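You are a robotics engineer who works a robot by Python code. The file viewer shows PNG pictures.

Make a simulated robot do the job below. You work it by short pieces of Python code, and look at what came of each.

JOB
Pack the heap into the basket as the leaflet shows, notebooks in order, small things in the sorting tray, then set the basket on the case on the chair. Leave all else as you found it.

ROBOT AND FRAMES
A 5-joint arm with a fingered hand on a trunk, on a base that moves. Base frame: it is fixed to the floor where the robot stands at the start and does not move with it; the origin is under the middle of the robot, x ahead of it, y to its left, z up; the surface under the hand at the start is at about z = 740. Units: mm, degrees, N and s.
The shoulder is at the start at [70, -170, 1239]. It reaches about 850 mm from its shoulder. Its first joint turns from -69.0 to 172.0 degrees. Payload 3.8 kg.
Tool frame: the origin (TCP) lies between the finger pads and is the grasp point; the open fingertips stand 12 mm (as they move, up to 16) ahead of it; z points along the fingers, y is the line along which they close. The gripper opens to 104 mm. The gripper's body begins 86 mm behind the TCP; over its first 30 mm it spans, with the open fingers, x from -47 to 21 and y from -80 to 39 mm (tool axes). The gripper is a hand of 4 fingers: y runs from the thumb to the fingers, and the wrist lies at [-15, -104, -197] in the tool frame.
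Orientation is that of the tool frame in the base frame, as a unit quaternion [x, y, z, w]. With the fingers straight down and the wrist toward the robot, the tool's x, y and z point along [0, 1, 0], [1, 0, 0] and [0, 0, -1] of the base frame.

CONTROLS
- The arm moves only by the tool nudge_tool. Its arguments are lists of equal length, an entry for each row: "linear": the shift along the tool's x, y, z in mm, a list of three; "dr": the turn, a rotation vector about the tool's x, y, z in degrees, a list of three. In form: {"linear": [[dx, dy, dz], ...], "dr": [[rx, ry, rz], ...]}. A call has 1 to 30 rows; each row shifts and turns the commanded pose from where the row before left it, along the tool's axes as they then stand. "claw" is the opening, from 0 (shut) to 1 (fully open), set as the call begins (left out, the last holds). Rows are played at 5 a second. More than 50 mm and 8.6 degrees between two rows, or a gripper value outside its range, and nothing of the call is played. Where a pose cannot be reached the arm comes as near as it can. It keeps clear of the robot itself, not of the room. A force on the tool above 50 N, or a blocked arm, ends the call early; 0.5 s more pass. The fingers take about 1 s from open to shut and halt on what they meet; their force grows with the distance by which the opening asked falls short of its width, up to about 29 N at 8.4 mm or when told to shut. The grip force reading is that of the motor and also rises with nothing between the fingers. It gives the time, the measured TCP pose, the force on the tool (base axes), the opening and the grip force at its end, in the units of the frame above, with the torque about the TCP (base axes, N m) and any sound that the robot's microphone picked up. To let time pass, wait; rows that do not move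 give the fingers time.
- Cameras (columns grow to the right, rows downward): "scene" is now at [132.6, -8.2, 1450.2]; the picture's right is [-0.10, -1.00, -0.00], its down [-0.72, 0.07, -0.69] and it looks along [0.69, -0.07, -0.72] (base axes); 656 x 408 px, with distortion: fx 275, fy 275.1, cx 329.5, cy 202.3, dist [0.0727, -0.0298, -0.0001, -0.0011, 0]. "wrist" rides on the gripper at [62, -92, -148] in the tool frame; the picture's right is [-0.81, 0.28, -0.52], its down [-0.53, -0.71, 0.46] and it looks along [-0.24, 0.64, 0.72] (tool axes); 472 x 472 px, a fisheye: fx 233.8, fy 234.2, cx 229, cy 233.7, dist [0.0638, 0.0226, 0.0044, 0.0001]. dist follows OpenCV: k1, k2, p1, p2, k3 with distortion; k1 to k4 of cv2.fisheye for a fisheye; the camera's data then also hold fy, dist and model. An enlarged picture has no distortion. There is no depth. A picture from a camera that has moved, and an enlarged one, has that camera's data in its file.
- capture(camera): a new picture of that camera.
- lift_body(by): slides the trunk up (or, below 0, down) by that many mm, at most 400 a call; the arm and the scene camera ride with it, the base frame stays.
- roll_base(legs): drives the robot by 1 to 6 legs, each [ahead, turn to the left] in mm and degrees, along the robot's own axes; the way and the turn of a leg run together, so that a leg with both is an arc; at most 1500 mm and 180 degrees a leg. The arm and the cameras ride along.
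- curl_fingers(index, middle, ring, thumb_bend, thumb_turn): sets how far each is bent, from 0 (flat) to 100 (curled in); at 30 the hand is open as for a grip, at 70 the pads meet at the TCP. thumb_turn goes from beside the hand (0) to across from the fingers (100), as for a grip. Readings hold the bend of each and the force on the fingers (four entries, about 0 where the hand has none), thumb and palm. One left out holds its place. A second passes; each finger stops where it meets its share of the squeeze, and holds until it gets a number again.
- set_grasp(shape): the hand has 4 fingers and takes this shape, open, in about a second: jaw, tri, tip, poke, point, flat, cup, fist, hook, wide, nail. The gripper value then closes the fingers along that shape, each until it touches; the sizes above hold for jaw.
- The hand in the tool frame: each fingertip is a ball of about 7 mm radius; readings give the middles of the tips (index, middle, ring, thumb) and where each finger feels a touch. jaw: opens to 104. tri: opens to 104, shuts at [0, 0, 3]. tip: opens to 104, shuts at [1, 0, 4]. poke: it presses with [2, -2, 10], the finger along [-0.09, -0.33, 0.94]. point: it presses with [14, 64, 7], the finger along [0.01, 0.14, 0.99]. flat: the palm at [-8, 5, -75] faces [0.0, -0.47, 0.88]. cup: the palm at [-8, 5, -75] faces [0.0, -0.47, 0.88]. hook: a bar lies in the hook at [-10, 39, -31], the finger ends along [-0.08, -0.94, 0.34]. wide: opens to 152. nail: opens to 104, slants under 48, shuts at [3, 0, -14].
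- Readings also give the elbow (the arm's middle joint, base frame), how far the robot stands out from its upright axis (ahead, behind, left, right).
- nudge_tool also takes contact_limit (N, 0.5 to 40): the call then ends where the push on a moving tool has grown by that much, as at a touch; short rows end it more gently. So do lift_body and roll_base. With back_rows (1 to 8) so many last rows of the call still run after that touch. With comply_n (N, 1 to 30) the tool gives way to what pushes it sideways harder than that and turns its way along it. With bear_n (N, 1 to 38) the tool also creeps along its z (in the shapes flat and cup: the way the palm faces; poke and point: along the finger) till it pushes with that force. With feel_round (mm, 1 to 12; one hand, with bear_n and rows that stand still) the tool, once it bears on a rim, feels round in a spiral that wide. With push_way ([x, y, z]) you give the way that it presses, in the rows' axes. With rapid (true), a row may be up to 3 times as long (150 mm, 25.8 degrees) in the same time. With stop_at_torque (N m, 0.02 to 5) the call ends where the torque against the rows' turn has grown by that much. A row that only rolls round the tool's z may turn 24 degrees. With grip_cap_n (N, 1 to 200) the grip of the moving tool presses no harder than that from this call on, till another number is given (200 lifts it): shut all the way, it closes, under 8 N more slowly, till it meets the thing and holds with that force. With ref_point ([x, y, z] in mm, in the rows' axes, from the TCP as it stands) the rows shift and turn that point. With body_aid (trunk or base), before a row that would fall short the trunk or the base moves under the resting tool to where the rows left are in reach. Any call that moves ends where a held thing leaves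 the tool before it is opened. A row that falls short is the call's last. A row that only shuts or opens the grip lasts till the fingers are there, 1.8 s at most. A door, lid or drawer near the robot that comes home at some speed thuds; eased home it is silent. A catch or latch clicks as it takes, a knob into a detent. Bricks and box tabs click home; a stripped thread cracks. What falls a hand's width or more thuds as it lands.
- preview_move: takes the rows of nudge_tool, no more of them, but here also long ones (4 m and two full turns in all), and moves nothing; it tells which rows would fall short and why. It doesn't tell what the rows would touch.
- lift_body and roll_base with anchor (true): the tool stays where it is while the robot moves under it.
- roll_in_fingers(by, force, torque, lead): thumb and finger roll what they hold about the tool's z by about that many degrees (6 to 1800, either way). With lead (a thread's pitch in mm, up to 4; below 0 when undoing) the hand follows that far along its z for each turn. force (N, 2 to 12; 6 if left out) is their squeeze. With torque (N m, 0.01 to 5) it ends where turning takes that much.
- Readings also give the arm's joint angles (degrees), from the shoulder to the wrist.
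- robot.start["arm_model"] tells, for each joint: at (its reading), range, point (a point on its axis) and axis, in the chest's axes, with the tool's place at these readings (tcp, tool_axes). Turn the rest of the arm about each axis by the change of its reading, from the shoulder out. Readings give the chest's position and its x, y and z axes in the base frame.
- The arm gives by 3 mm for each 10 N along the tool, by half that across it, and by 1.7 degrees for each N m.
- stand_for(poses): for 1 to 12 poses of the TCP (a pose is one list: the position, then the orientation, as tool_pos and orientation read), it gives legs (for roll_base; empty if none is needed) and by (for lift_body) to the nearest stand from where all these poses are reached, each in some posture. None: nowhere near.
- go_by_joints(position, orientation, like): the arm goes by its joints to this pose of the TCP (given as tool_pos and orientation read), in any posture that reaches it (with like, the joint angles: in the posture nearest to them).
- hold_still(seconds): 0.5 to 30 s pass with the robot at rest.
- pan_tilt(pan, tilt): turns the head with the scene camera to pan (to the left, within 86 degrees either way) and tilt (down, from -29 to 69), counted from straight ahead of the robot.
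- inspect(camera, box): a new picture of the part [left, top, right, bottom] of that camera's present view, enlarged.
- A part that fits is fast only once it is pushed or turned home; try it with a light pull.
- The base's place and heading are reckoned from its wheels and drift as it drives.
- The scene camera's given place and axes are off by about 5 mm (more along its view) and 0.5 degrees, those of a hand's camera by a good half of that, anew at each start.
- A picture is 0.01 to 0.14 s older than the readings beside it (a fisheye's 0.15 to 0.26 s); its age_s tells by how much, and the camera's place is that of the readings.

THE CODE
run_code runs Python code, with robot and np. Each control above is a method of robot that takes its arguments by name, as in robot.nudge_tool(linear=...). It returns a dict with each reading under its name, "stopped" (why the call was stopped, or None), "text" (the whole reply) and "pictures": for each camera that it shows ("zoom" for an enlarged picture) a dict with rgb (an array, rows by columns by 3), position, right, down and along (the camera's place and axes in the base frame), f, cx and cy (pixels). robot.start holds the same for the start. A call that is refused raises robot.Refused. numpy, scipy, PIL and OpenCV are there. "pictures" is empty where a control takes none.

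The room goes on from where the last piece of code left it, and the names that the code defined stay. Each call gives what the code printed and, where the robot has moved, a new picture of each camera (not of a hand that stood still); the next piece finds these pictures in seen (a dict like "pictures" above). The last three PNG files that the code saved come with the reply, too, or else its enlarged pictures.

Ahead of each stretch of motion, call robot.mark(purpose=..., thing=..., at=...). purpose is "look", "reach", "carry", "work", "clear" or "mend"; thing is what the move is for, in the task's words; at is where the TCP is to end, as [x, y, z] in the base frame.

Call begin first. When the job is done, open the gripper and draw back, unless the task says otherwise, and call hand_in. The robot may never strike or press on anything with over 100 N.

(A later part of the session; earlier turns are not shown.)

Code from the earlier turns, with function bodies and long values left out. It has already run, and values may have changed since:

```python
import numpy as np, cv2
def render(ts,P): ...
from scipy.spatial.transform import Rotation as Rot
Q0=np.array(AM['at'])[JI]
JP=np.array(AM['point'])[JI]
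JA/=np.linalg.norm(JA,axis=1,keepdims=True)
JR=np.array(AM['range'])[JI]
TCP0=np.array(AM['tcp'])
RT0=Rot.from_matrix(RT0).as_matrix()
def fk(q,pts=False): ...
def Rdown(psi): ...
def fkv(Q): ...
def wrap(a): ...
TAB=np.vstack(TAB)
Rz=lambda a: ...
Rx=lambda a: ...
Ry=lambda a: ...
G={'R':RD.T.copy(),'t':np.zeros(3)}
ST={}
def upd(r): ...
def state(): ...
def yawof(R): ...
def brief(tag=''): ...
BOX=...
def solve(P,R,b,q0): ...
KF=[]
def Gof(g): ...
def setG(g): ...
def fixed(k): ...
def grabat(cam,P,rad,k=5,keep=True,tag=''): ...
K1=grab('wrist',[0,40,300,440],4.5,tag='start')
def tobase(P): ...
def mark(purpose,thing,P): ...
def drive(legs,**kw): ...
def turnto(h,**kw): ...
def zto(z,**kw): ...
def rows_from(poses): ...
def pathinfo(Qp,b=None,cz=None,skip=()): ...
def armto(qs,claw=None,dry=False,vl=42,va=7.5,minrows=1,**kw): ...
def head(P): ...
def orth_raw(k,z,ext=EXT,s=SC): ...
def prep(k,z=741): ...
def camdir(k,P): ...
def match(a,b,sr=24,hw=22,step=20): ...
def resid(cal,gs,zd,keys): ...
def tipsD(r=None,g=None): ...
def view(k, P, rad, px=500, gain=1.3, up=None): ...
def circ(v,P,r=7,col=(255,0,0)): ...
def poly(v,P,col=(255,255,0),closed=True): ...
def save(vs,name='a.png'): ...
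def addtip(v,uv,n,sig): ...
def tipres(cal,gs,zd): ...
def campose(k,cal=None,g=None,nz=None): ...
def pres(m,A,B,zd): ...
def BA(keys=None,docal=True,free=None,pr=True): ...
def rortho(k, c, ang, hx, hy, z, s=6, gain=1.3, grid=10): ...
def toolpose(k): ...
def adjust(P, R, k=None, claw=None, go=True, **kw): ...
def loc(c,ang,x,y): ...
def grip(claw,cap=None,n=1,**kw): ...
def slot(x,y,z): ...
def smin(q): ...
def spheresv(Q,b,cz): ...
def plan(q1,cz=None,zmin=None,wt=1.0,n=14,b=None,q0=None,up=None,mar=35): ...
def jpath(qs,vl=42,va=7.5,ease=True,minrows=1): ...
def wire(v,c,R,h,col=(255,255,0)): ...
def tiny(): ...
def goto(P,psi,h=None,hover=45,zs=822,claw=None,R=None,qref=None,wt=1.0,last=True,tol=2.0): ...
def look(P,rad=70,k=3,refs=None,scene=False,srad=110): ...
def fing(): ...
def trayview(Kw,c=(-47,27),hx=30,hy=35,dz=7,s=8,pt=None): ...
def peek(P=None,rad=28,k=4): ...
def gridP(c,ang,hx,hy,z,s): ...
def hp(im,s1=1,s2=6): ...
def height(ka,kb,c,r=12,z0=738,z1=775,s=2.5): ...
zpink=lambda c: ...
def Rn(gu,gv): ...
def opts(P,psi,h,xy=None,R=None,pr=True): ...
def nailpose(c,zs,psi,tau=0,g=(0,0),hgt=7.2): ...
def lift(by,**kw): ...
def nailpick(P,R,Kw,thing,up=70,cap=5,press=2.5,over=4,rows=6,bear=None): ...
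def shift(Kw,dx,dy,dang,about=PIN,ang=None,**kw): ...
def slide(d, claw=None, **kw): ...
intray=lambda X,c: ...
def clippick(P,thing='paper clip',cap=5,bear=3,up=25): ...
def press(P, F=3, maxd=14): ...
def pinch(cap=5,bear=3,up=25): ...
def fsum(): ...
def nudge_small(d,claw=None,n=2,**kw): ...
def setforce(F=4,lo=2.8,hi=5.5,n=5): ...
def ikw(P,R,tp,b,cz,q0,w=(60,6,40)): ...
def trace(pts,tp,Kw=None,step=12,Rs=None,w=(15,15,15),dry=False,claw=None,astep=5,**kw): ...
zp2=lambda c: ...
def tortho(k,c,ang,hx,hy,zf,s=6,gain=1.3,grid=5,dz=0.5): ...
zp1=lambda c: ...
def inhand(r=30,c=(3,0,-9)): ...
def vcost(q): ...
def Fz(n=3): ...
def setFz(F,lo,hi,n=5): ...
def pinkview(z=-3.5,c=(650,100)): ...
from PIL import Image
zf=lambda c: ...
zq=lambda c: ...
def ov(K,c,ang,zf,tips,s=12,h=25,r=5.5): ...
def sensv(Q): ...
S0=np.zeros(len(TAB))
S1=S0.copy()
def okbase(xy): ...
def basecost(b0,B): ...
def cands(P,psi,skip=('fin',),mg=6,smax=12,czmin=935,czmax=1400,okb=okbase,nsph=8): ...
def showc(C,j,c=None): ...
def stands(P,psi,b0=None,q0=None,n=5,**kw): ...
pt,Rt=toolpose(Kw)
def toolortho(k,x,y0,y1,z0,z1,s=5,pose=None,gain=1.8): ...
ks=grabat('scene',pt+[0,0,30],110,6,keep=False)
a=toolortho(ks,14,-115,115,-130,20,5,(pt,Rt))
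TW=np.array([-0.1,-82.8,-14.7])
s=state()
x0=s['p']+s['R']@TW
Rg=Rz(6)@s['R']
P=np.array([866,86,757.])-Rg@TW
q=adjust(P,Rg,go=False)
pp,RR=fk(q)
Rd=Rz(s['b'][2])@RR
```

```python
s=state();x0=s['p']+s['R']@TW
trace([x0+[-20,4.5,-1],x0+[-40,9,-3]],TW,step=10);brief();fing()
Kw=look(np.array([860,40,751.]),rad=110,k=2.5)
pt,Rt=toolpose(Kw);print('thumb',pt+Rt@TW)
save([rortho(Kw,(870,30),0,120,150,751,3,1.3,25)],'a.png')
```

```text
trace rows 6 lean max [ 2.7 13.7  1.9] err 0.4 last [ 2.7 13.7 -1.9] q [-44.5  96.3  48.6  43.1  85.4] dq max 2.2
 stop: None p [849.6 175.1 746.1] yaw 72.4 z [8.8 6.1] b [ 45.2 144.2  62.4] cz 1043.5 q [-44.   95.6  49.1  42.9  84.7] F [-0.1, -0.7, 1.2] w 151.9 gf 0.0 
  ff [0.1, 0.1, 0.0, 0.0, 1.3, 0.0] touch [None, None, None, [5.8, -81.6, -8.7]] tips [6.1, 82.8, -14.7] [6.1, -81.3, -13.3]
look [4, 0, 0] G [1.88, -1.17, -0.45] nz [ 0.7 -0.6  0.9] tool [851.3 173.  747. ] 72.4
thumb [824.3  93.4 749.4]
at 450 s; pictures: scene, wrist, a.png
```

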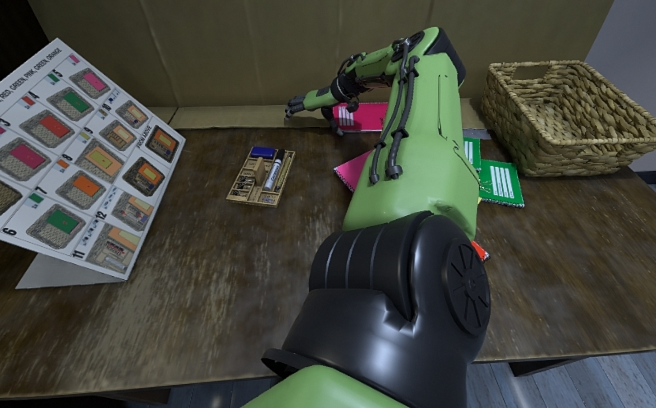

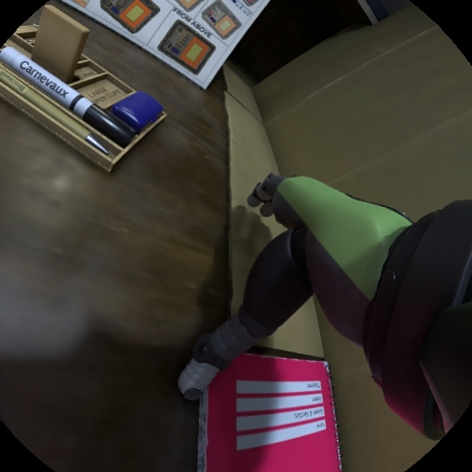

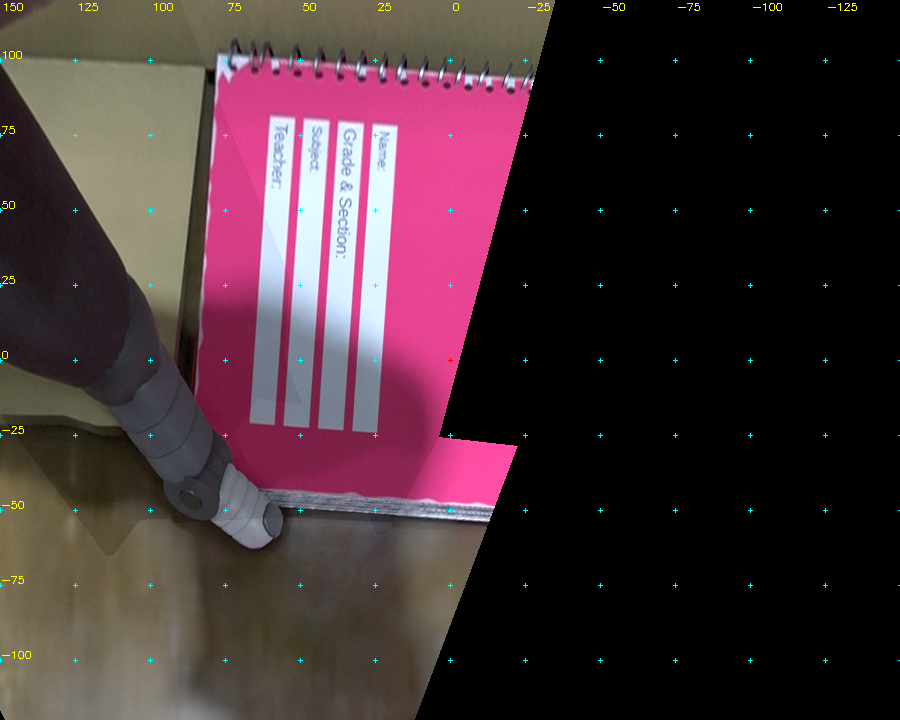

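```python
mark('mend','crimson notebook',[895,165,757])
s=state();x0=s['p']+s['R']@TW;print(x0)
trace([x0+[-3,0,16],[868,80,766],[868,80,756]],TW,step=[8,16,5]);brief();fing()
lift(-7);brief();fing()
s=state();x0=s['p']+s['R']@TW;print(x0)
trace([x0+[-14,3,0]],TW,step=5);brief();fing()
Kw=look(np.array([880,40,751.]),rad=90,k=2.5)
pt,Rt=toolpose(Kw);print('thumb',pt+Rt@TW)
save([rortho(Kw,(870,30),0,120,150,751,3,1.3,25)],'a.png')
```

```text
[822.7  95.4 748.3]
trace rows 9 lean max [ 4.3 13.9  2. ] err 0.5 last [ -4.3 -13.9   2. ] q [-37.2  91.7  48.2  33.   73.6] dq max 3.7
 stop: None p [899.5 158.3 762.4] yaw 71.6 z [22.7  5.5] b [ 45.  144.7  62.4] cz 1043.7 q [-37.1  91.8  48.1  33.1  73.4] F [0.0, 0.6, 1.8] w 151.9 gf 0.1 
  ff [0.0, 0.0, 0.1, 0.0, 2.1, 0.1] touch [None, None, None, [2.6, -85.8, -10.0]] tips [6.1, 82.8, -14.7] [-0.5, -83.9, -15.0]
 stop: None p [899.2 157.2 758.9] yaw 71.6 z [22.5  4.3] b [ 43.9 145.   62.4] cz 1036.4 q [-38.4  93.   48.   33.   74.6] F [-0.6, 0.6, 9.7] w 151.9 gf 0.1 
  ff [0.0, 0.1, 0.1, 0.1, 10.2, 0.0] touch [None, None, None, [0.4, -84.5, -10.6]] tips [6.1, 82.8, -14.7] [-2.0, -83.5, -15.8]
[867.9  79.2 755.1]
trace rows 3 lean max [1.2 5.2 0.7] err 0.2 last [ 1.2  5.2 -0.7] q [-40.8  94.4  47.1  37.9  78.9] dq max 1.6
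 stop: None p [885.9 161.2 756.6] yaw 72.0 z [17.7  5.2] b [ 44.4 144.1  62.3] cz 1037.0 q [-40.6  94.3  46.9  38.3  78.5] F [3.3, -1.7, 8.9] w 151.9 gf 0.0 
  ff [0.1, 0.0, 0.0, 0.1, 9.4, 0.1] touch [None, None, None, [-1.9, -84.8, -10.6]] tips [6.1, 82.8, -14.7] [-2.7, -84.2, -16.3]
look [2, 0, 0] G [1.85, -1.17, -0.45] nz [-0.4  0.1 -0.3] tool [883.8 161.1 756.5] 72.1
thumb [854.4  82.3 754.8]
at 454 s; pictures: scene, wrist, a.png
```

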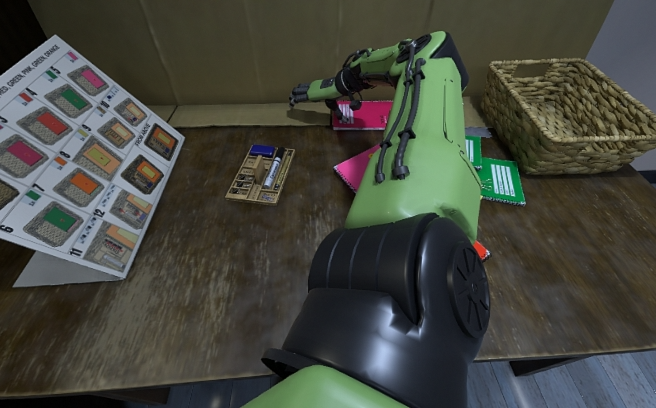

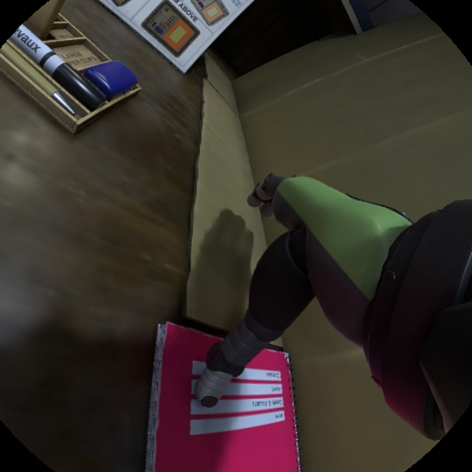

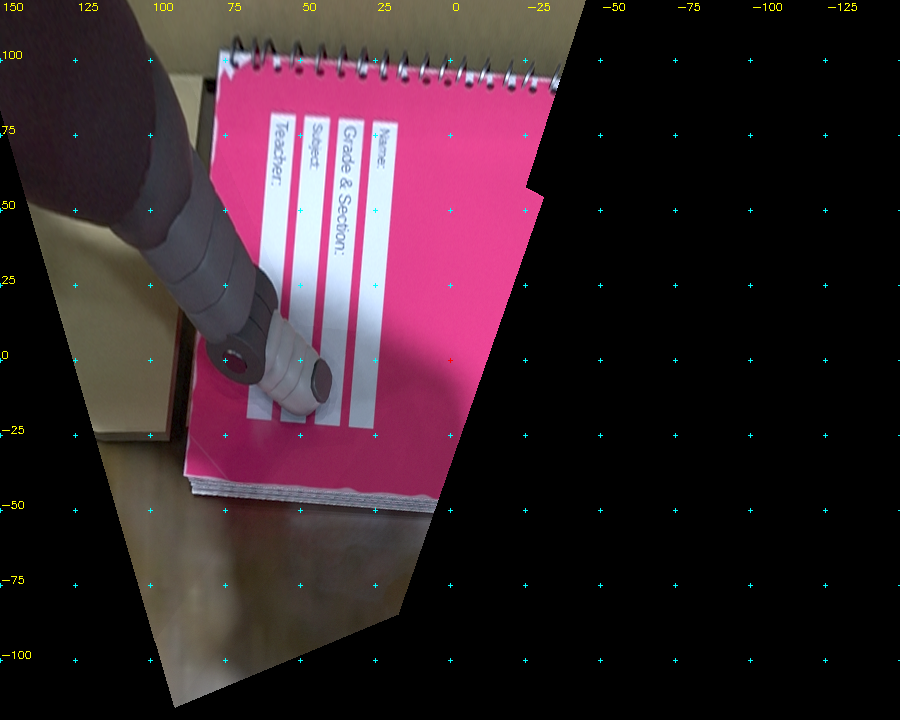

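```python
print(ST['r']['text'])
s=state();x0=s['p']+s['R']@TW
r=trace([x0+[2,18,0]],TW,step=4,contact_limit=6.5);brief();fing();print(r['text'][-400:])
s=state();print(s['p']+s['R']@TW-x0, G['R']@np.array(r['force']))
Kw=look(np.array([880,40,751.]),rad=90,k=2.5)
save([rortho(Kw,(870,30),0,120,150,751,3,1.3,25)],'a.png')
```

```text
clock: 454.2
tool_pos: [889.7, -127.3, 756.6]
orientation: [0.321, 0.933, 0.047, 0.156]
force: [3.3, -1.7, 8.9]
moment: [-0.64, 0.45, 0.33]
gripper_width: 151.9
gripper_force: 0.0
shape: wide
bend: [14.0, 16.0, 13.0, 0.0, 100.0]
finger forces: [0.1, 0.0, 0.0, 0.1, 9.4, 0.1]
fingertips: [[6.1, 82.8, -14.7], [-11.8, 83.8, -12.9], [-28.9, 82.3, -16.9], [-2.7, -84.2, -16.3]]
touch: [-, -, -, [-1.9, -84.8, -10.6]]
joint angles: [-40.6, 94.3, 0.0, 46.9, 0.0, 38.3, 78.5]
elbow: [518.6, -167.9, 1037.0]
joints allow a turn about the tool's z of: [0.0, 0.0]
trunk travel left (down, up): [-488.0, 452.0]
robot x, y, heading: [86.6, 123.4, 43.6]
stands out: [494.0, 272.0, 309.0, 768.0]
chest position: [86.5, 124.2, 1037.0]
chest axes: [[0.7218, 0.6921, 0.0005], [-0.6921, 0.7218, -0.0006], [-0.0008, 0.0001, 1.0]]
head pan, tilt: [-66.4, 50.4]
trace rows 5 lean max [0.5 1.9 0.3] err 0.1 last [-0.5 -1.9  0.3] q [-39.8  94.9  50.4  33.4  78.1] dq max 1.0
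 stop: stopped in row 5: the force on the tool changed by as much as was asked; the commanded pose now lies on the row's line, as far along as the tool got p [888.3 177.4 758.7] yaw 71.7 z [18.8  4.3] b [ 44.3 144.1  62.4] cz 1035.1 q [-40.9  96.   49.4  34.3  79.5] F [-1.6, -0.3, 4.1] w 151.9 gf 0.1 
  ff [0.0, 0.0, 0.0, 0.0, 4.6, 0.0] touch [None, None, None, [3.5, -83.9, -9.1]] tips [6.1, 82.8, -14.7] [2.5, -82.0, -14.5]
0, 453.0]
robot x, y, heading: [86.6, 123.4, 43.6]
stands out: [510.0, 272.0, 309.0, 760.0]
chest position: [86.4, 124.2, 1035.1]
chest axes: [[0.7213, 0.6926, 0.0009], [-0.6926, 0.7213, -0.0007], [-0.0012, -0.0001, 1.0]]
head pan, tilt: [-66.4, 50.4]
stopped in row 5: the force on the tool changed by as much as was asked; the commanded pose now lies on the row's line, as far along as the tool got
[ 1.7 16.5  2.5] [-1.4 -0.8  4.1]
look [3, 0, 0] G [1.83, -1.15, -0.45] nz [-0.5  0.9 -0.5] tool [888.2 178.2 757.9] 71.9
at 456 s; pictures: scene, wrist, a.png
```

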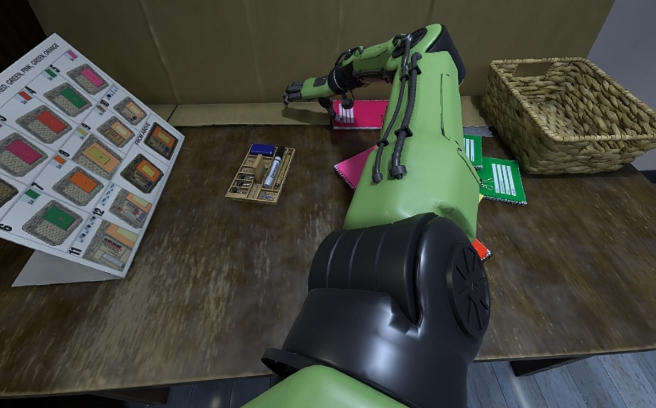

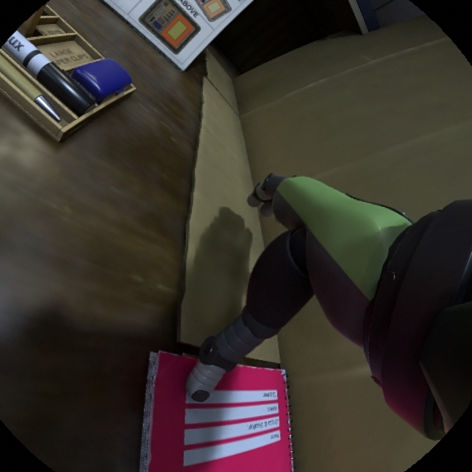

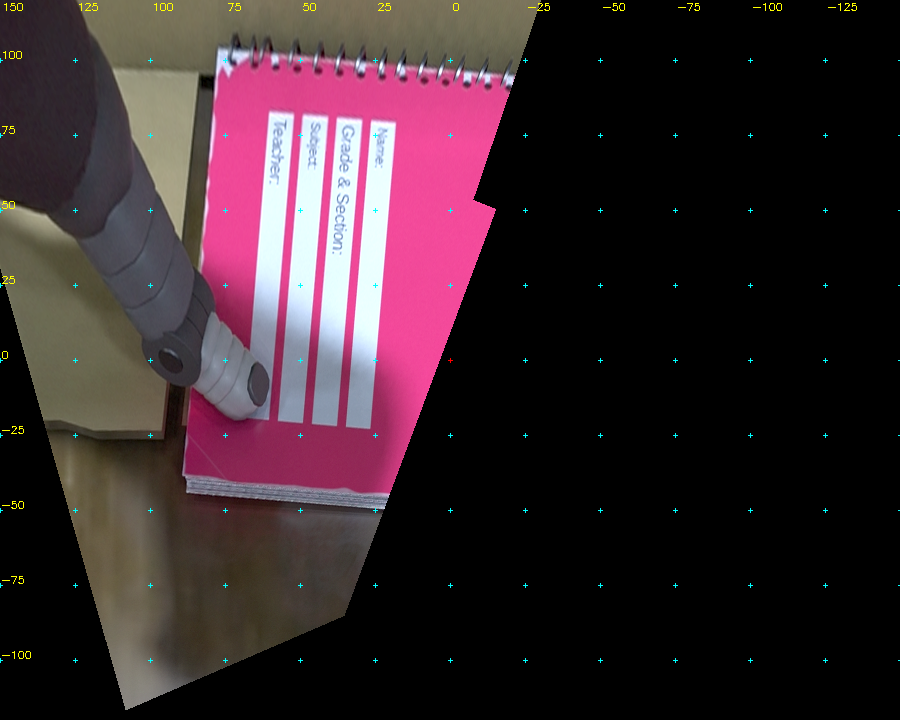

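```python
Kc=look(np.array([920,105,748.]),rad=55,k=5)
save([view(Kc,[965,100,748],28,600,1.6),view(Kc,[835,105,746],28,600,1.6)],'a.png')
ks=grabat('scene',np.array([600,-270,748.]),70,6,keep=False)
save([view(ks,[520,-260,745],40,600,1.6),view(K1,[645,-200,755],32,600,1.6)],'b.png')
save([view(K1,[645,-60,760],38,600,1.6),view(K1,[690,-60,752],30,600,1.6)],'c.png')
```

```text
look [0, 0, 0] G [1.83, -1.15, -0.45] nz [0. 0. 0.] tool [888.7 177.2 758.4] 71.9
at 456 s; pictures: a.png, b.png, c.png
```

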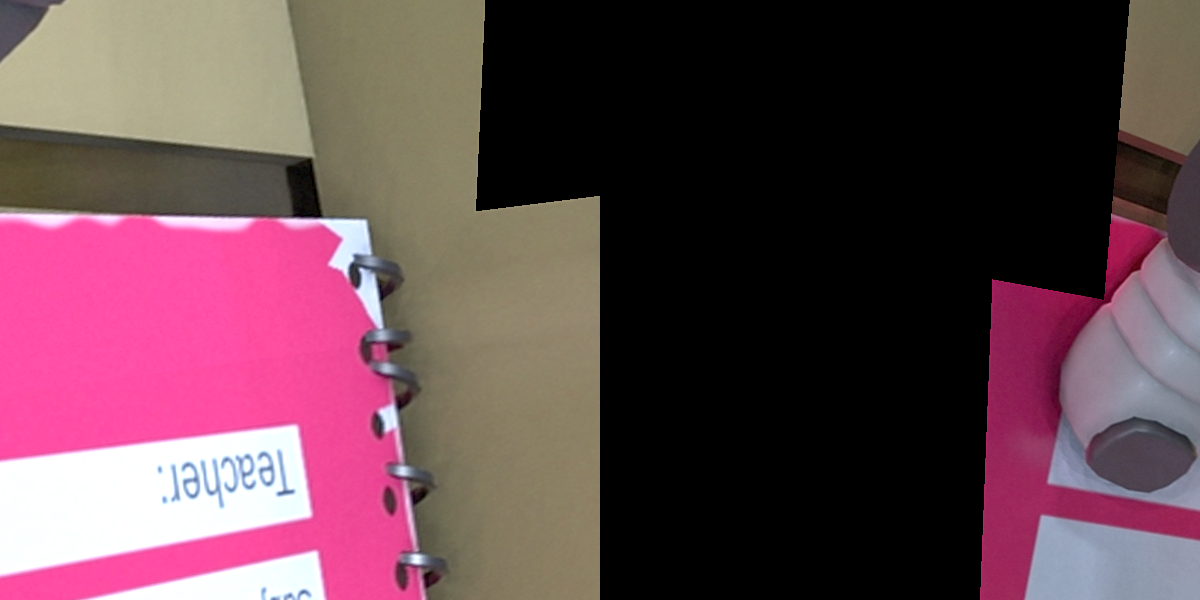

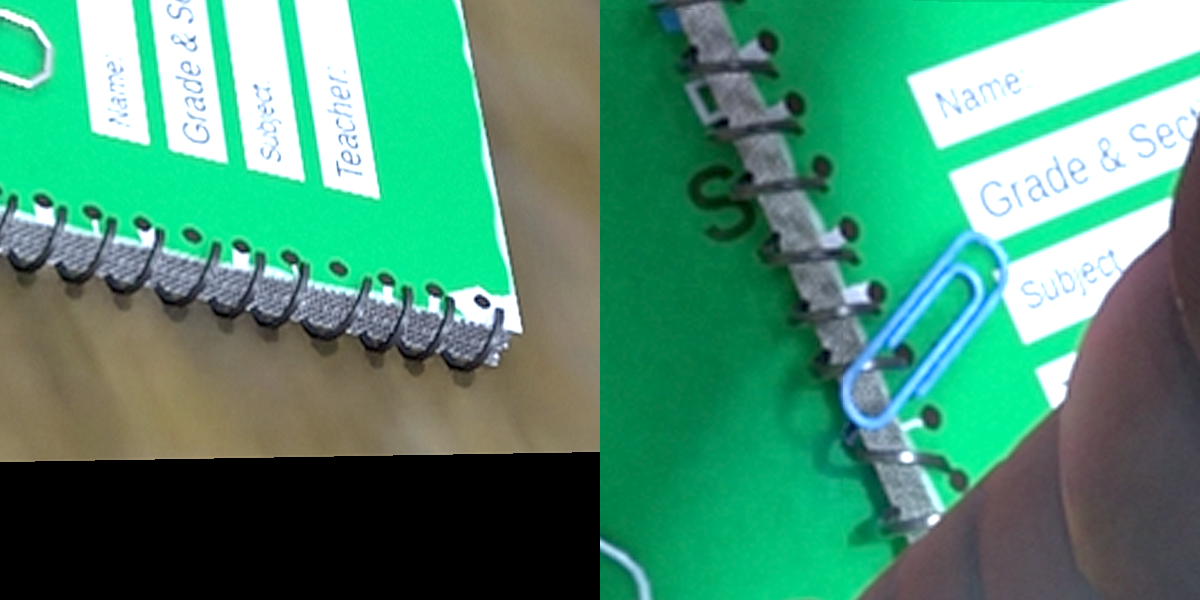

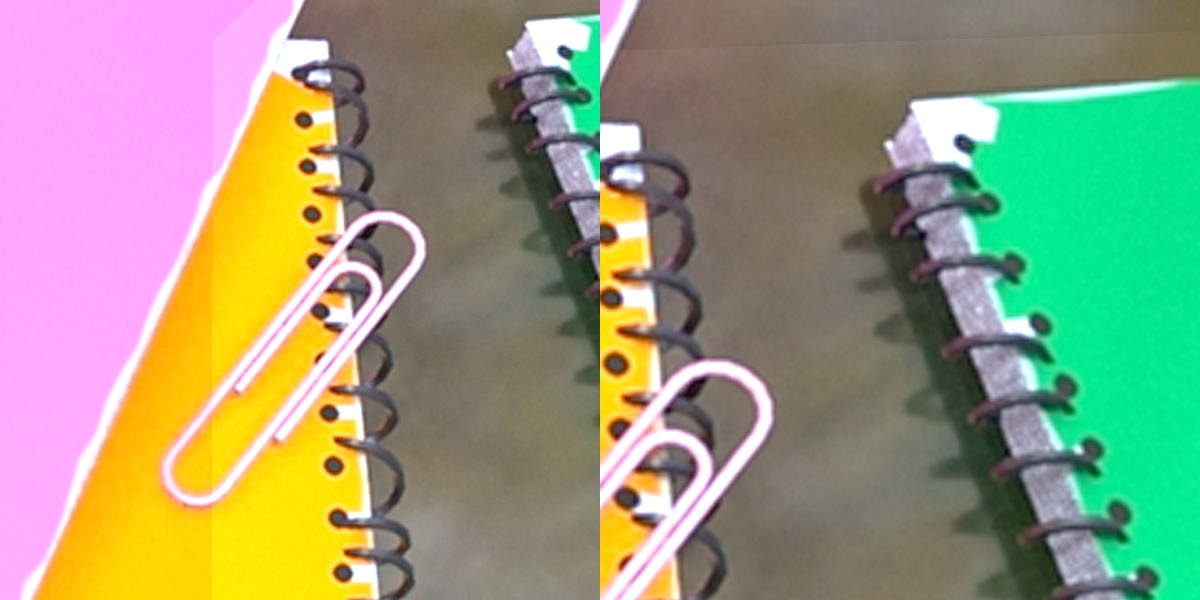

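```python
r=robot.capture(camera='scene');im=r['pictures']['scene']['rgb'];print(im.shape)
z1=robot.inspect(camera='scene',box=[0,30,190,148])['pictures']['zoom']['rgb']
z2=robot.inspect(camera='scene',box=[0,110,190,228])['pictures']['zoom']['rgb']
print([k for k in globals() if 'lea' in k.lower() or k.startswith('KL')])
print([(k['i'],k['cam'],k['tag'],len(k['tiles'])) for k in KF[:12]])
Image.fromarray(np.vstack([z1,z2])).resize((1312,1632)).save('a.png')
```

```text
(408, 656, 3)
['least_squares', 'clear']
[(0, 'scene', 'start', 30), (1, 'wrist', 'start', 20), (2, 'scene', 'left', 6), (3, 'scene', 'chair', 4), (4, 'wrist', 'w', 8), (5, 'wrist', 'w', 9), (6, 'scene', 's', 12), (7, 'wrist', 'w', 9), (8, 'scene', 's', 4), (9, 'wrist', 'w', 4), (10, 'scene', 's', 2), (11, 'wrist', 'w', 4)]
at 456 s; pictures: a.png
```

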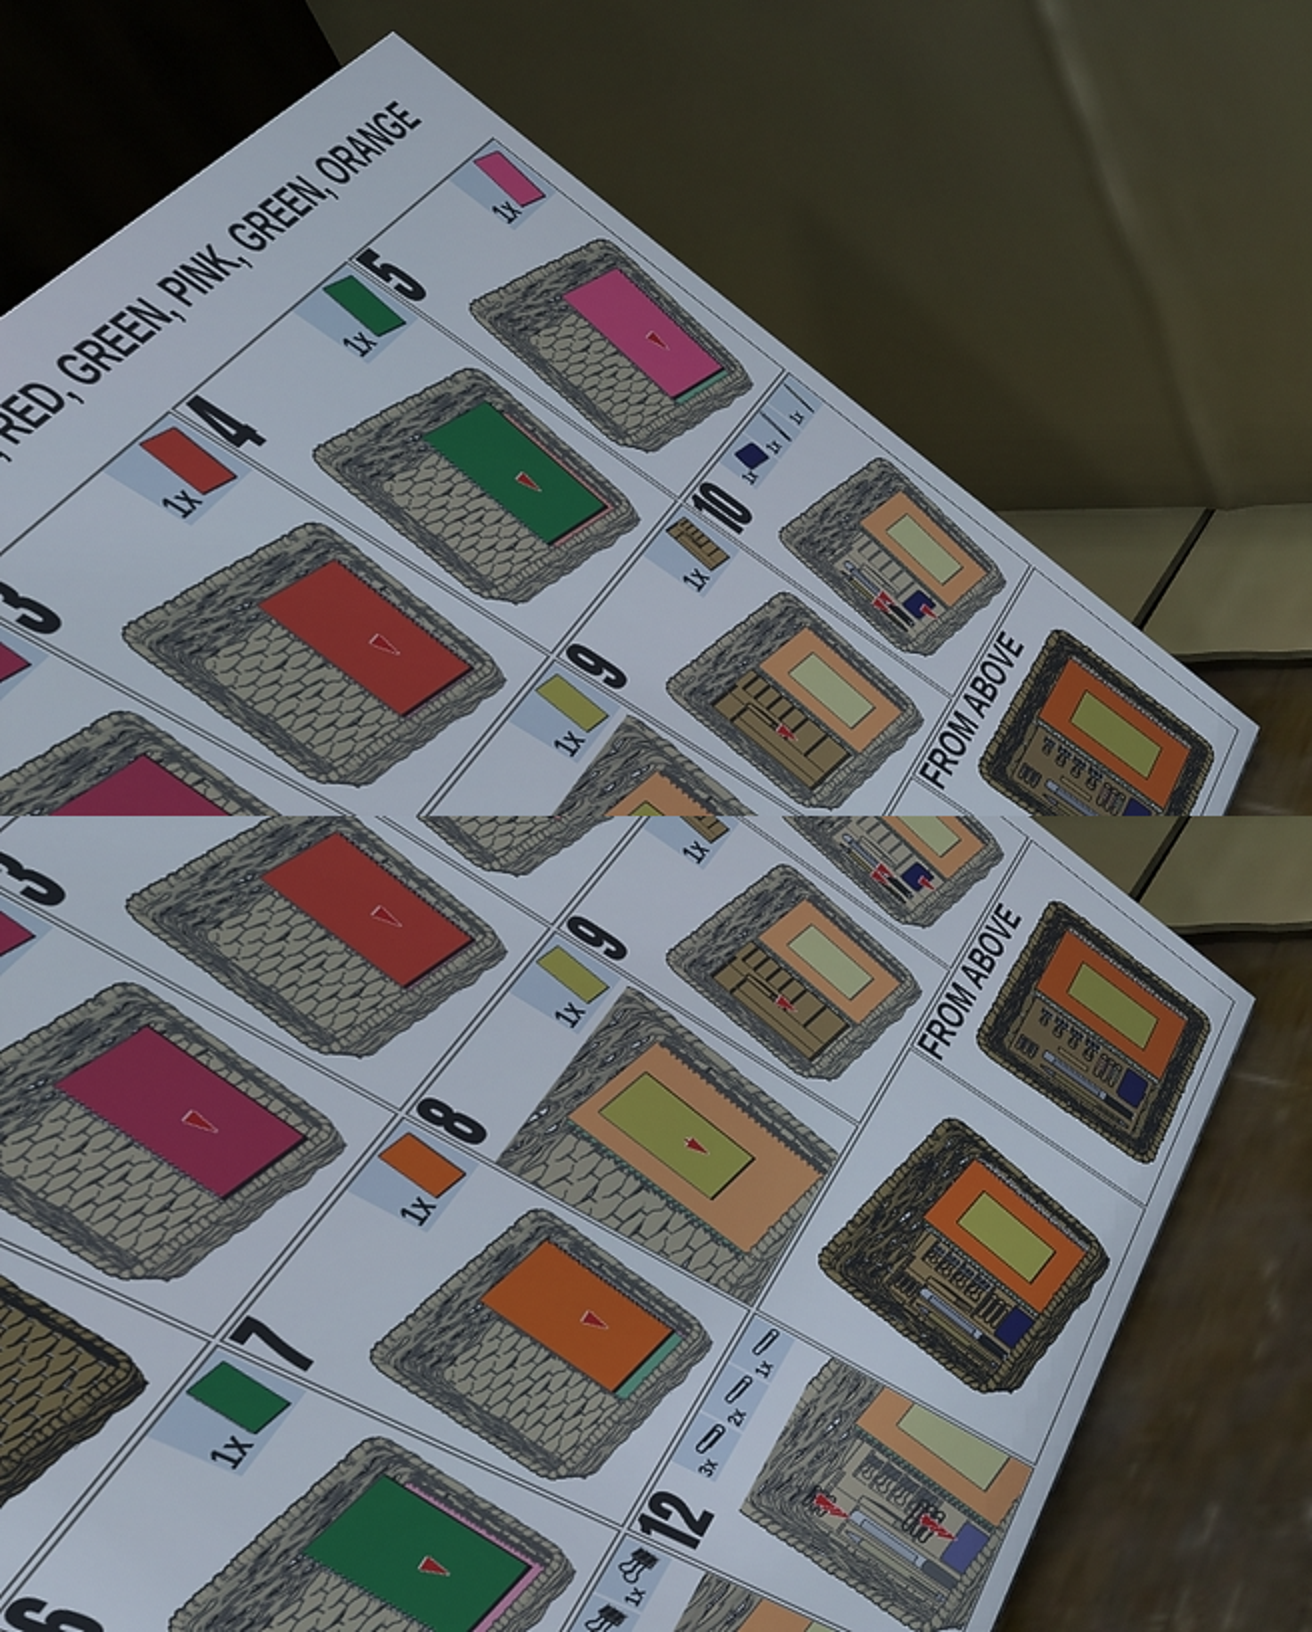

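```python
NBW,NBL=148.,205.
def nbc(c,a,w=NBW,l=NBL): return np.array([loc(c,a,x*w/2,y*l/2) for x,y in[(1,1),(1,-1),(-1,-1),(-1,1)]])
def pushsim(c,a,path,mu=.45,cr=80,wall=976,muw=.4,r=7,offs=((0,0),)):
    c=np.array(c,float);a=np.radians(a);path=np.array(path,float);out=[];st={};k=1.
    L=np.r_[0,np.cumsum(np.hypot(*np.diff(path[:,:2],axis=0).T))];ss=np.arange(0,L[-1],.05)
    PX=np.array([np.interp(ss,L,path[:,j]) for j in range(path.shape[1])]).T;prev={};
    for i,pp in enumerate(PX):
        R=np.array([[np.cos(a),-np.sin(a)],[np.sin(a),np.cos(a)]]);F=np.zeros(2);T=0
        cs=[]
        for j,o in enumerate(offs):
            p=pp[:2]+(loc((0,0),pp[2],*o) if len(pp)>2 else np.array(o));l=R.T@(p-c);cl=np.clip(l,[-NBW/2,-NBL/2],[NBW/2,NBL/2]);d=cl-l;n=np.linalg.norm(d)
            if 1e-9<n<r: nn=R@d/n;cs.append((('p',j),R@cl,nn,r-n,p,mu,cl))
        for j,l in enumerate([(1,1),(1,-1),(-1,-1),(-1,1)]):
            l=np.array(l)*[NBW/2,NBL/2];x=R@l
            if (c+x)[0]>wall: cs.append((('w',j),x,np.array([-1.,0]),(c+x)[0]-wall,np.zeros(2),muw,l))
        new={}
        for key,x,n,d,p,m,l in cs:
            t=np.array([-n[1],n[0]]);s_=0
            if key in prev:
                s0,p0,l0,X0=prev[key];s_=s0+((p-p0)-((c+R@l0)-X0))@t
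            s_=np.clip(s_,-m*d,m*d);f=d*n+s_*t;F+=f;T+=x[0]*f[1]-x[1]*f[0];new[key]=(s_,p,l,c+x)
        prev=new;c=c+.12*F;a+=.12*T/cr**2
        if i%400==0 or i==len(PX)-1: out.append((pp[:2].copy(),c.copy(),np.degrees(a)))
    return out
for cr in (70,105):
    print('cr',cr)
    for p,c,a in pushsim((896,12),-3,[(868,-104),(860,-80),(815,10),(800,70)],cr=cr): print(np.round(p),np.round(c),round(a),np.round(nbc(c,a)).astype(int).tolist())
```

```text
cr 70
[ 868. -104.] [896.  12.] -3 [[975, 110], [965, -94], [817, -86], [827, 118]]
[862. -85.] [895.  22.] -4 [[976, 119], [961, -86], [813, -75], [829, 130]]
[853. -67.] [891.  39.] -7 [[976, 132], [952, -72], [805, -54], [829, 149]]
[844. -49.] [886.  55.] -9 [[976, 144], [942, -59], [796, -34], [830, 168]]
[836. -31.] [882.  71.] -12 [[976, 155], [933, -45], [788, -14], [832, 186]]
[827. -13.] [878.  86.] -15 [[976, 166], [922, -32], [780, 6], [833, 204]]
[818.   5.] [874. 101.] -18 [[976, 175], [912, -19], [771, 27], [836, 222]]
[812.  24.] [871. 118.] -20 [[976, 188], [905, -4], [766, 48], [838, 240]]
[807.  43.] [869. 135.] -22 [[976, 202], [899, 13], [762, 69], [839, 258]]
[802.  62.] [867. 153.] -24 [[976, 216], [893, 29], [758, 89], [841, 277]]
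[800.  70.] [866. 159.] -25 [[976, 221], [890, 35], [756, 98], [842, 284]]
cr 105
[ 868. -104.] [896.  12.] -3 [[975, 110], [965, -94], [817, -86], [827, 118]]
[862. -85.] [895.  22.] -4 [[976, 119], [961, -86], [813, -75], [828, 130]]
[853. -67.] [891.  39.] -7 [[976, 132], [952, -72], [805, -54], [829, 149]]
[844. -49.] [886.  55.] -9 [[976, 144], [943, -58], [796, -34], [830, 168]]
[836. -31.] [882.  71.] -12 [[976, 155], [933, -45], [788, -14], [831, 186]]
[827. -13.] [878.  86.] -15 [[976, 166], [923, -32], [780, 6], [833, 204]]
[818.   5.] [874. 101.] -18 [[976, 175], [912, -19], [772, 27], [836, 222]]
[812.  24.] [871. 118.] -20 [[976, 188], [905, -4], [766, 48], [837, 240]]
[807.  43.] [869. 135.] -22 [[976, 202], [899, 13], [762, 69], [839, 258]]
[802.  62.] [867. 153.] -24 [[976, 216], [893, 29], [758, 89], [841, 277]]
[800.  70.] [866. 160.] -25 [[976, 222], [890, 35], [756, 98], [842, 284]]
at 456 s; pictures: none, as the robot has not moved
```

```python
def Rpal(psi,tau):
    # fingers (tool z) toward azimuth psi, pitched tau down, thumb on top (tool y downward)
    a,t=np.radians(psi),np.radians(tau);z=np.array([np.cos(a)*np.cos(t),np.sin(a)*np.cos(t),-np.sin(t)]);y=np.array([-np.cos(a)*np.sin(t),-np.sin(a)*np.sin(t),-np.cos(t)])
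    return np.c_[np.cross(y,z),y,z]
a5t=RT0.T@JA[4];print('axis5 in tool',a5t,'wrist in tool',RT0.T@(JP[3]-TCP0))
def mktab(Rref,d1=2.5,d2=2.5,d3=4):
    nt=Rref.T@[0,0,1.];c5=a5t@nt
    g=np.stack(np.meshgrid(np.arange(-63,168,d1),np.arange(-20,145,d2),np.arange(6,142,d3),indexing='ij'),-1).reshape(-1,3);N=len(g)
    R=np.tile(np.eye(3),(N,1,1))
    for i in range(3): R=R@Rot.from_rotvec(np.radians(g[:,i]-Q0[i])[:,None]*JA[i]).as_matrix()
    n=R[:,2,:];k=JA[3];v=JA[4];A=n@(v-k*(k@v));B=n@np.cross(k,v);C=c5-(n@k)*(k@v);m=np.hypot(A,B);ok=abs(C)<m;out=[]
    for sg in(1,-1):
        th=np.arctan2(B[ok],A[ok])+sg*np.arccos(C[ok]/m[ok]);q4=wrap(np.degrees(th)+Q0[3]);R4=R[ok]@Rot.from_rotvec(th[:,None]*k).as_matrix()
        n4=R4[:,2,:];w=RT0@nt;wp=w-v*(v@w);n4p=n4-np.outer(n4@v,v);q5=wrap(np.degrees(np.arctan2(np.cross(wp,n4p)@v,n4p@wp))+Q0[4])
        Q=np.c_[g[ok],q4,q5];mg=np.minimum(Q-JR[:,0],JR[:,1]-Q).min(1);Q=Q[mg>2];mg=mg[mg>2];p,RR,_=fkv(Q);D=RR@Rref.T
        out.append(np.c_[np.degrees(np.arctan2(D[:,1,0],D[:,0,0])),p,Q,mg])
    T=np.vstack(out);s0,s1=sensv(T[:,4:9]);vc=None
    return dict(T=T,S0=s0,S1=s1,R=Rref)
TL=dict(T=TAB,S0=S0,S1=S1,R=Rdown(0));TP={t:mktab(Rpal(0,t)) for t in(8,25)}
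print({t:len(x['T']) for t,x in TP.items()})
def cands(P,psi,tb=None,skip=('fin',),mg=6,smax=12,czmin=935,czmax=1420,okb=okbase,nsph=8,hr=(-70,125)):
    tb=TL if tb is None else tb;T,S0,S1=tb['T'],tb['S0'],tb['S1']
    h=wrap(psi-T[:,0]);c,s_=np.cos(np.radians(h)),np.sin(np.radians(h))
    xy=np.c_[P[0]-(c*T[:,1]-s_*T[:,2]),P[1]-(s_*T[:,1]+c*T[:,2])];cz=P[2]-T[:,3]
    m=okb(xy)&(T[:,9]>=mg)&(S0<smax)&(cz>czmin)&(cz<czmax)&(h>hr[0])&(h<hr[1]);i=np.where(m)[0]
    B=np.c_[xy[i],h[i]];Q=T[i,4:9];p,R,Pj=fkv(Q);cl=np.full(len(i),1e3)
    pts=[(Pj[:,1],70)]+[(Pj[:,1]+(Pj[:,2]-Pj[:,1])*t,62) for t in(.35,.7,1)]+[(Pj[:,2]+(Pj[:,3]-Pj[:,2])*t,52) for t in(.25,.5,.75,1)]
    for X,r in pts[:nsph]:
        W=np.c_[B[:,0]+c[i]*X[:,0]-s_[i]*X[:,1],B[:,1]+s_[i]*X[:,0]+c[i]*X[:,1],X[:,2]+cz[i]]
        for k,(lo,hi) in BOX.items():
            if k not in skip: cl=np.minimum(cl,np.linalg.norm(np.maximum(np.maximum(np.array(lo)-W,W-np.array(hi)),0),axis=1)-r)
    own=np.maximum(0,15-T[i,9])*.3+np.maximum(0,np.minimum(S0[i],16)-6)*.5+np.maximum(0,np.minimum(S1[i],60)-25)*.05+np.maximum(0,40-cl)*.15
    rw=np.hypot(Pj[:,3,0],Pj[:,3,1]);rt=np.hypot(p[:,0],p[:,1]);own+=np.maximum(0,330-np.minimum(rw,rt))*.1
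    return dict(B=B,Q=Q,cz=cz[i],own=own,i=i,cl=cl,mg=T[i,9],s0=S0[i],s1=S1[i])
def showc(C,j,c=None):
    print('  ',('c%.1f'%c) if c is not None else '','b',np.round(C['B'][j]).astype(int),'q',np.round(C['Q'][j]).astype(int),'cz%.0f mg%.0f s%.0f/%.0f cl%.0f'%(C['cz'][j],C['mg'][j],C['s0'][j],C['s1'][j],C['cl'][j]))
def okb2(xy):
    x,y=xy[...,0],xy[...,1];dc=np.hypot(np.maximum(x+575,0),np.maximum(np.maximum(y-400,-105-y),0))
    return (x<=48)&(x>-450)&(y<390)&(y>-800)&(np.hypot(x-300,y+550)>=438)&(np.hypot(x-305,y-757)>=438)&(dc>400)
print('place');o=stands([785,-455,775],-3,tb=TP[25],b0=[-50,-200,60],q0=[-55,60,30,20,-50],okb=okb2,nsph=7,smax=1e9)
for ps in (0,45,90,-45,-90):
    print('pinch',ps);stands([190,0,745],ps,tb=TP[8],b0=o[0]['b'],q0=o[0]['q'],okb=okb2,n=3,smax=1e9,hr=(-120,180))
```

```text
axis5 in tool [-0.   0.6  0.8] wrist in tool [ -15.  -104.4 -197.3]
{8: 135905, 25: 83623}
place
   c12.8 b [  46 -170   93] q [-58  42  10  36 -50] cz1239 mg8 s10/15 cl43
   c15.6 b [ 40 -43  81] q [117 128  10 -64 130] cz1081 mg8 s10/38 cl26
   c16.9 b [ -17 -141   91] q [112 128  10 -64 141] cz1049 mg8 s10/49 cl23
   c18.6 b [ -24 -248  107] q [112 138  10 -59 147] cz1079 mg8 s11/34 cl26
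   c21.3 b [ 18 -66  83] q [112 122  30 -86 138] cz938 mg24 s8/56 cl-17
pinch 0
   c11.5 b [ 11 384  -5] q [ -50   32   90    6 -151] cz1315 mg16 s6/29 cl196
   c12.2 b [-140 -605  136] q [ 12  40  34 -74 -63] cz1285 mg32 s6/13 cl196
   c12.4 b [-137 -590  130] q [  7  40  58 -90 -64] cz1236 mg25 s5/18 cl196
pinch 45
   c11.7 b [-116 -690  128] q [ -3  45  74 -67 -93] cz1206 mg48 s6/25 cl158
   c11.8 b [-139 -522  116] q [-23  50 118 -89 -86] cz1128 mg26 s6/22 cl109
   c11.8 b [-140 -621  137] q [-26  48  74 -57 -70] cz1274 mg40 s6/24 cl161
pinch 90
   c11.2 b [-225 -519  111] q [ -36   52   82  -10 -114] cz1256 mg30 s6/20 cl86
   c11.2 b [-233 -612  123] q [ -33   55   62    0 -104] cz1261 mg33 s6/15 cl86
   c11.2 b [-257 -590   87] q [-43 130 102  -9 -52] cz944 mg17 s6/12 cl86
pinch -45
   c12.4 b [-147 -536  125] q [ 37  40  18 -97 -47] cz1200 mg16 s5/18 cl145
   c13.0 b [-228 -491  118] q [ 32  40  22 -94 -50] cz1217 mg20 s5/16 cl145
   c13.6 b [-303 -434  112] q [ 27  40  26 -90 -54] cz1232 mg24 s5/16 cl145
pinch -90
   c13.7 b [-136  379   31] q [ -36   38  106 -100  -45] cz1243 mg15 s7/23 cl80
   c15.1 b [-169  373   41] q [-30  32  82 -84 -41] cz1328 mg31 s10/29 cl80
   c15.9 b [ -62 -301   88] q [ 34   8  18 -97  -9] cz1330 mg16 s65/28 cl80
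at 456 s; pictures: none, as the robot has not moved
```

```python
for P,ps in [([874,101,734],-18),([866,159,734],-25),([840,110,734],-45),([820,120,734],-60),([800,120,734],110)]:
    print(P,ps);stands(np.array(P,float),ps,n=3,smax=1e9,okb=okb2)
for P,ps in [([874,101,734],-18)]:
    C=cands(P,ps,smax=1e9,okb=okb2);o=np.argsort(C['own']+0.01*C['s0'])
    for j in o[:400:40]: showc(C,j,C['own'][j])
```

```text
[874, 101, 734] -18
   c8.1 b [-15  35  60] q [ 65  52  34 -76  34] cz936 mg32 s9/68 cl68
   c8.4 b [-14  34  62] q [ 60  50  14 -54  39] cz1066 mg12 s10/38 cl134
   c8.9 b [ 47 140  45] q [ 45  35  20 -42  43] cz1214 mg18 s17/21 cl134
[866, 159, 734] -25
   c5.2 b [ 38 140  56] q [ 40  41  22 -48  58] cz1216 mg20 s9/19 cl134
   c7.3 b [ 8 55 66] q [ 49  49  16 -54  56] cz1138 mg14 s9/23 cl134
   c8.2 b [ 48 137  50] q [ 37  38  46 -67  56] cz1156 mg44 s12/50 cl134
[840, 110, 734] -45
   c3.6 b [ 41 140  62] q [ 34  45  14 -50  80] cz1255 mg12 s7/13 cl134
   c4.7 b [ 44 143  54] q [ 29  42  40 -68  78] cz1210 mg38 s7/23 cl134
   c6.5 b [ 7 51 68] q [ 40  50  20 -64  77] cz1166 mg18 s7/22 cl134
[820, 120, 734] -60
   c2.4 b [ 40 143  63] q [ 32  45  18 -63  94] cz1249 mg16 s6/14 cl134
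   c4.4 b [ 43 137  57] q [ 29  43  42 -81  92] cz1198 mg34 s6/24 cl134
   c6.4 b [10 51 70] q [ 40  51  20 -74  91] cz1163 mg18 s7/24 cl134
[800, 120, 734] 110
   c12.3 b [48 45 71] q [-55 102  26  87  70] cz964 mg11 s10/56 cl73
   c15.2 b [ 48 -48  82] q [-54  99  16  91  76] cz940 mg12 s31/190 cl73
   c1.4 b [  42 -100   72] q [ 46  47  18 -53  58] cz1156 mg16 s9/19 cl134
   c1.7 b [ 36 -80  70] q [ 47  47  16 -51  56] cz1157 mg14 s9/20 cl134
   c1.8 b [ 22 -63  69] q [ 50  48  16 -53  52] cz1132 mg14 s9/23 cl134
   c2.0 b [ 35 -97  70] q [ 47  47  22 -57  56] cz1133 mg20 s10/27 cl134
   c2.1 b [ 36 -74  68] q [ 46  45  24 -57  56] cz1146 mg22 s10/28 cl134
   c2.2 b [  9 -49  68] q [ 53  49  18 -56  49] cz1099 mg16 s10/29 cl134
   c2.4 b [ 17 -97  74] q [ 53  52  16 -57  52] cz1092 mg14 s9/32 cl134
   c2.5 b [  45 -151   80] q [ 50  52  12 -53  59] cz1132 mg10 s8/25 cl134
   c2.5 b [41  7 62] q [ 44  42  16 -45  53] cz1204 mg14 s10/15 cl134
   c2.6 b [-1  1 63] q [ 56  48  16 -53  44] cz1097 mg14 s10/29 cl134
at 456 s; pictures: none, as the robot has not moved
```

```python
mark('reach','crimson notebook',[880,-70,760])
lift(35)
upd(robot.curl_fingers(index=92,middle=92,ring=92,thumb_bend=40,thumb_turn=100));brief();print(ST['r']['fingertips'],ST['r']['bend'])
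TU=np.array(ST['r']['fingertips'][3])
b=state()['b']
path=np.array([(868,-108,751.5),(860,-80,751.5),(836,-31,751.5),(826,-12,748.5),(815,10,748.5),(800,70,748.5)])
def pushtry(path,R0,tp,b,q0,w=(15,15,4)):
    q,cz,e=solve(path[0]-R0@tp,R0,b,np.array(q0,float))
    if e>.5: return None
    Q=[q];A=[]
    for P in path[1:]:
        q,er,a=ikw(P,R0,tp,b,cz,q,w=w);Q.append(q);A.append(np.r_[a,np.linalg.norm(er)])
    return np.array(Q),cz,np.array(A)
for ps in (45,60,75):
    for pit in (10,20,28):
        R0=Ry(-pit)@Rdown(ps);o=pushtry(path,R0,TU,b,[-55,90,35,45,95])
        if o is None: print(ps,pit,'no');continue
        print(ps,pit,np.round(o[0][0]),np.round(o[0][-1]),'cz%.0f'%o[1],np.round(o[2][[1,-1]]).tolist())
```

```text
stop: None p [887.9 177.7 792.9] yaw 71.8 z [19.2  5.1] b [ 45.5 144.8  62.4] cz 1071.1 q [-40.   95.1  50.   33.8  78.5] F [0.1, 0.3, -0.1] w 138.5 gf 0.0 
[[8.9, 77.2, -11.0], [-11.6, 77.8, -10.4], [-31.1, 78.0, -13.2], [2.5, -77.7, -8.8]] [19.0, 19.0, 17.0, 5.0, 100.0]
45 10 no
45 20 no
45 28 [-29.  79.  17.  44.  73.] [-49.  95.  46.  57.  75.] cz1060 [[3.0, 13.0, -26.0, 0.0], [6.0, 24.0, -39.0, 1.0]]
60 10 no
60 20 no
60 28 [-34.  82.  16.  55.  66.] [-49.  97.  41.  69.  71.] cz1033 [[-1.0, 15.0, -23.0, 0.0], [0.0, 27.0, -33.0, 1.0]]
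75 10 no
75 20 no
75 28 [-39.  86.  14.  65.  59.] [-49. 100.  37.  80.  68.] cz1002 [[-5.0, 15.0, -18.0, 0.0], [-6.0, 29.0, -26.0, 1.0]]
at 459 s; pictures: scene, wrist
```

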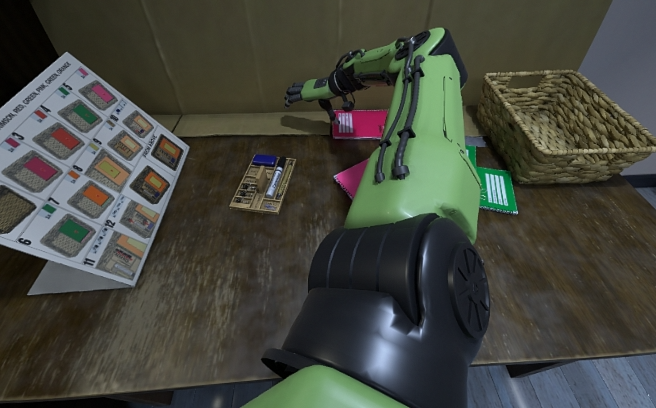

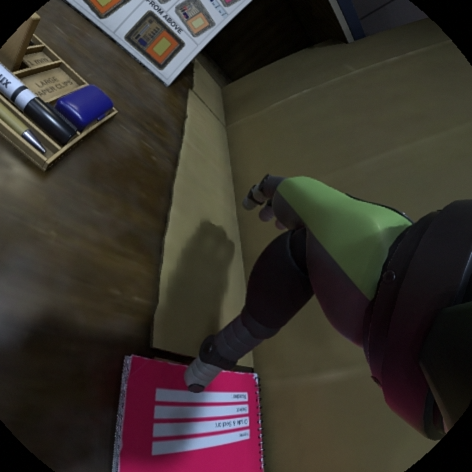

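```python
TI=np.array([14,63,0.]);FD=np.array([0.01,0.14,0.99])
def pushinfo(o,b,d=FD):
    R=Rz(b[2])@fkv(o[0])[1];D=R@d;return np.round(np.degrees(np.arcsin(D[:,:2]))).astype(int).tolist(),[round(yawof(r)) for r in R]
for ps in (20,35,50):
    for pit,rl in ((0,0),(12,0),(12,-10),(20,0),(20,10)):
        R0=Rx(rl)@Ry(-pit)@Rdown(ps);o=pushtry(path,R0,TI,b,[-55,90,35,25,115],w=(15,15,6))
        if o is None: continue
        print(ps,pit,rl,np.round(o[0][0]),np.round(o[0][-1]),'cz%.0f'%o[1],pushinfo(o,b),'err%.1f'%o[2][:,3].max())
```

```text
20 0 0 [-54.  75.  26.  39. 109.] [-53.  81.  40.  52.  90.] cz1147 ([[7, 3], [6, 5], [3, 8], [2, 8], [1, 9], [-2, 10]], [20, 26, 39, 43, 48, 56]) err0.2
20 12 0 [-33.  63.  19.  34.  87.] [-44.  72.  44.  39.  74.] cz1197 ([[19, 3], [18, 5], [15, 8], [14, 9], [13, 10], [10, 11]], [20, 27, 40, 44, 49, 57]) err0.2
20 12 -10 [-38.  64.  30.  18.  83.] [-53.  77.  57.  20.  79.] cz1225 ([[19, -6], [18, -5], [14, -2], [13, -2], [12, -1], [10, 0]], [22, 28, 40, 43, 48, 53]) err0.2
20 20 0 [-17.  59.   2.  42.  72.] [-38.  67.  39.  43.  61.] cz1200 ([[27, 3], [27, 6], [24, 11], [23, 12], [20, 13], [17, 13]], [21, 29, 44, 49, 54, 63]) err0.2
35 12 0 [-39.  71.   9.  55.  85.] [-47.  81.  31.  64.  69.] cz1102 ([[18, 5], [17, 7], [14, 10], [12, 11], [10, 12], [7, 13]], [36, 42, 55, 60, 65, 75]) err0.2
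35 12 -10 [-45.  70.  23.  37.  80.] [-55.  83.  43.  46.  71.] cz1162 ([[18, -4], [17, -3], [14, 0], [12, 1], [11, 2], [8, 3]], [37, 43, 55, 59, 64, 71]) err0.2
35 20 0 [-28.  66.   3.  54.  73.] [-43.  76.  32.  61.  59.] cz1124 ([[26, 5], [25, 7], [22, 12], [20, 13], [18, 14], [14, 15]], [37, 44, 58, 63, 68, 78]) err0.2
at 459 s; pictures: none, as the robot has not moved
```

```python
R0=Rx(-4)@Ry(-3)@Rdown(20);o=pushtry(path,R0,TI,b,[-55,75,26,39,109],w=(15,15,6));print(np.round(o[0]),o[1],pushinfo(o,b))
mark('reach','crimson notebook',path[0]-R0@TI)
lift(o[1]+40-state()['cz'])
armto(plan(o[0][0],zmin=785),grip_cap_n=200);brief()
upd(robot.set_grasp(shape='point'));brief();print(ST['r']['fingertips'],ST['r']['bend'])
Kw=look(np.array([865,-95,750.]),rad=90,k=2.5)
pt,Rt=toolpose(Kw);T=np.array(ST['r']['fingertips']);print([np.round(pt+Rt@t,1) for t in T])
save([rortho(Kw,(868,-100),0,70,70,750,5,1.3,10)],'a.png')
```

```text
[[-52.  73.  31.  29. 104.]
 [-53.  74.  32.  33. 100.]
 [-53.  75.  35.  41.  93.]
 [-53.  76.  36.  42.  91.]
 [-54.  77.  38.  44.  89.]
 [-55.  81.  46.  42.  87.]] 1174.6177948917277 ([[10, -1], [9, 1], [6, 4], [5, 5], [4, 5], [1, 7]], [20, 27, 39, 43, 48, 56])
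rows 11 z 788..935 tilt max 20 clear (49, 'wall', 12)
 stop: None p [ 814.7 -142.9  789.8] yaw 20.0 z [ 2.7 -3.9] b [ 46.6 144.6  62.4] cz 1211.9 q [-53.   73.   31.4  29.6 104.7] F [0.1, 0.2, -0.3] w 40.9 gf 0.0 
 stop: None p [ 814.8 -142.9  789.9] yaw 20.0 z [ 2.7 -4. ] b [ 46.4 144.4  62.4] cz 1211.8 q [-53.   73.1  31.4  29.5 104.6] F [-0.4, 0.8, -0.8] w 95.9 gf 0.1 
[[13.7, 63.1, -1.2], [-10.2, -8.0, -51.4], [-25.1, -10.9, -57.0], [18.3, 32.8, -27.2]] [29.0, 96.0, 96.0, 100.0, 58.0]
look [6, 1, 0] G [1.82, -1.13, -0.45] nz [-0.2 -0.4 -0.7] tool [ 813.5 -143.   789.9] 20.0
[array([ 868.1, -108.6,  791.2]), array([ 807.1, -151.7,  841.8]), array([ 809.1, -166.3,  848.5]), array([ 836.9, -112.8,  816.1])]
at 465 s; pictures: scene, wrist, a.png
```

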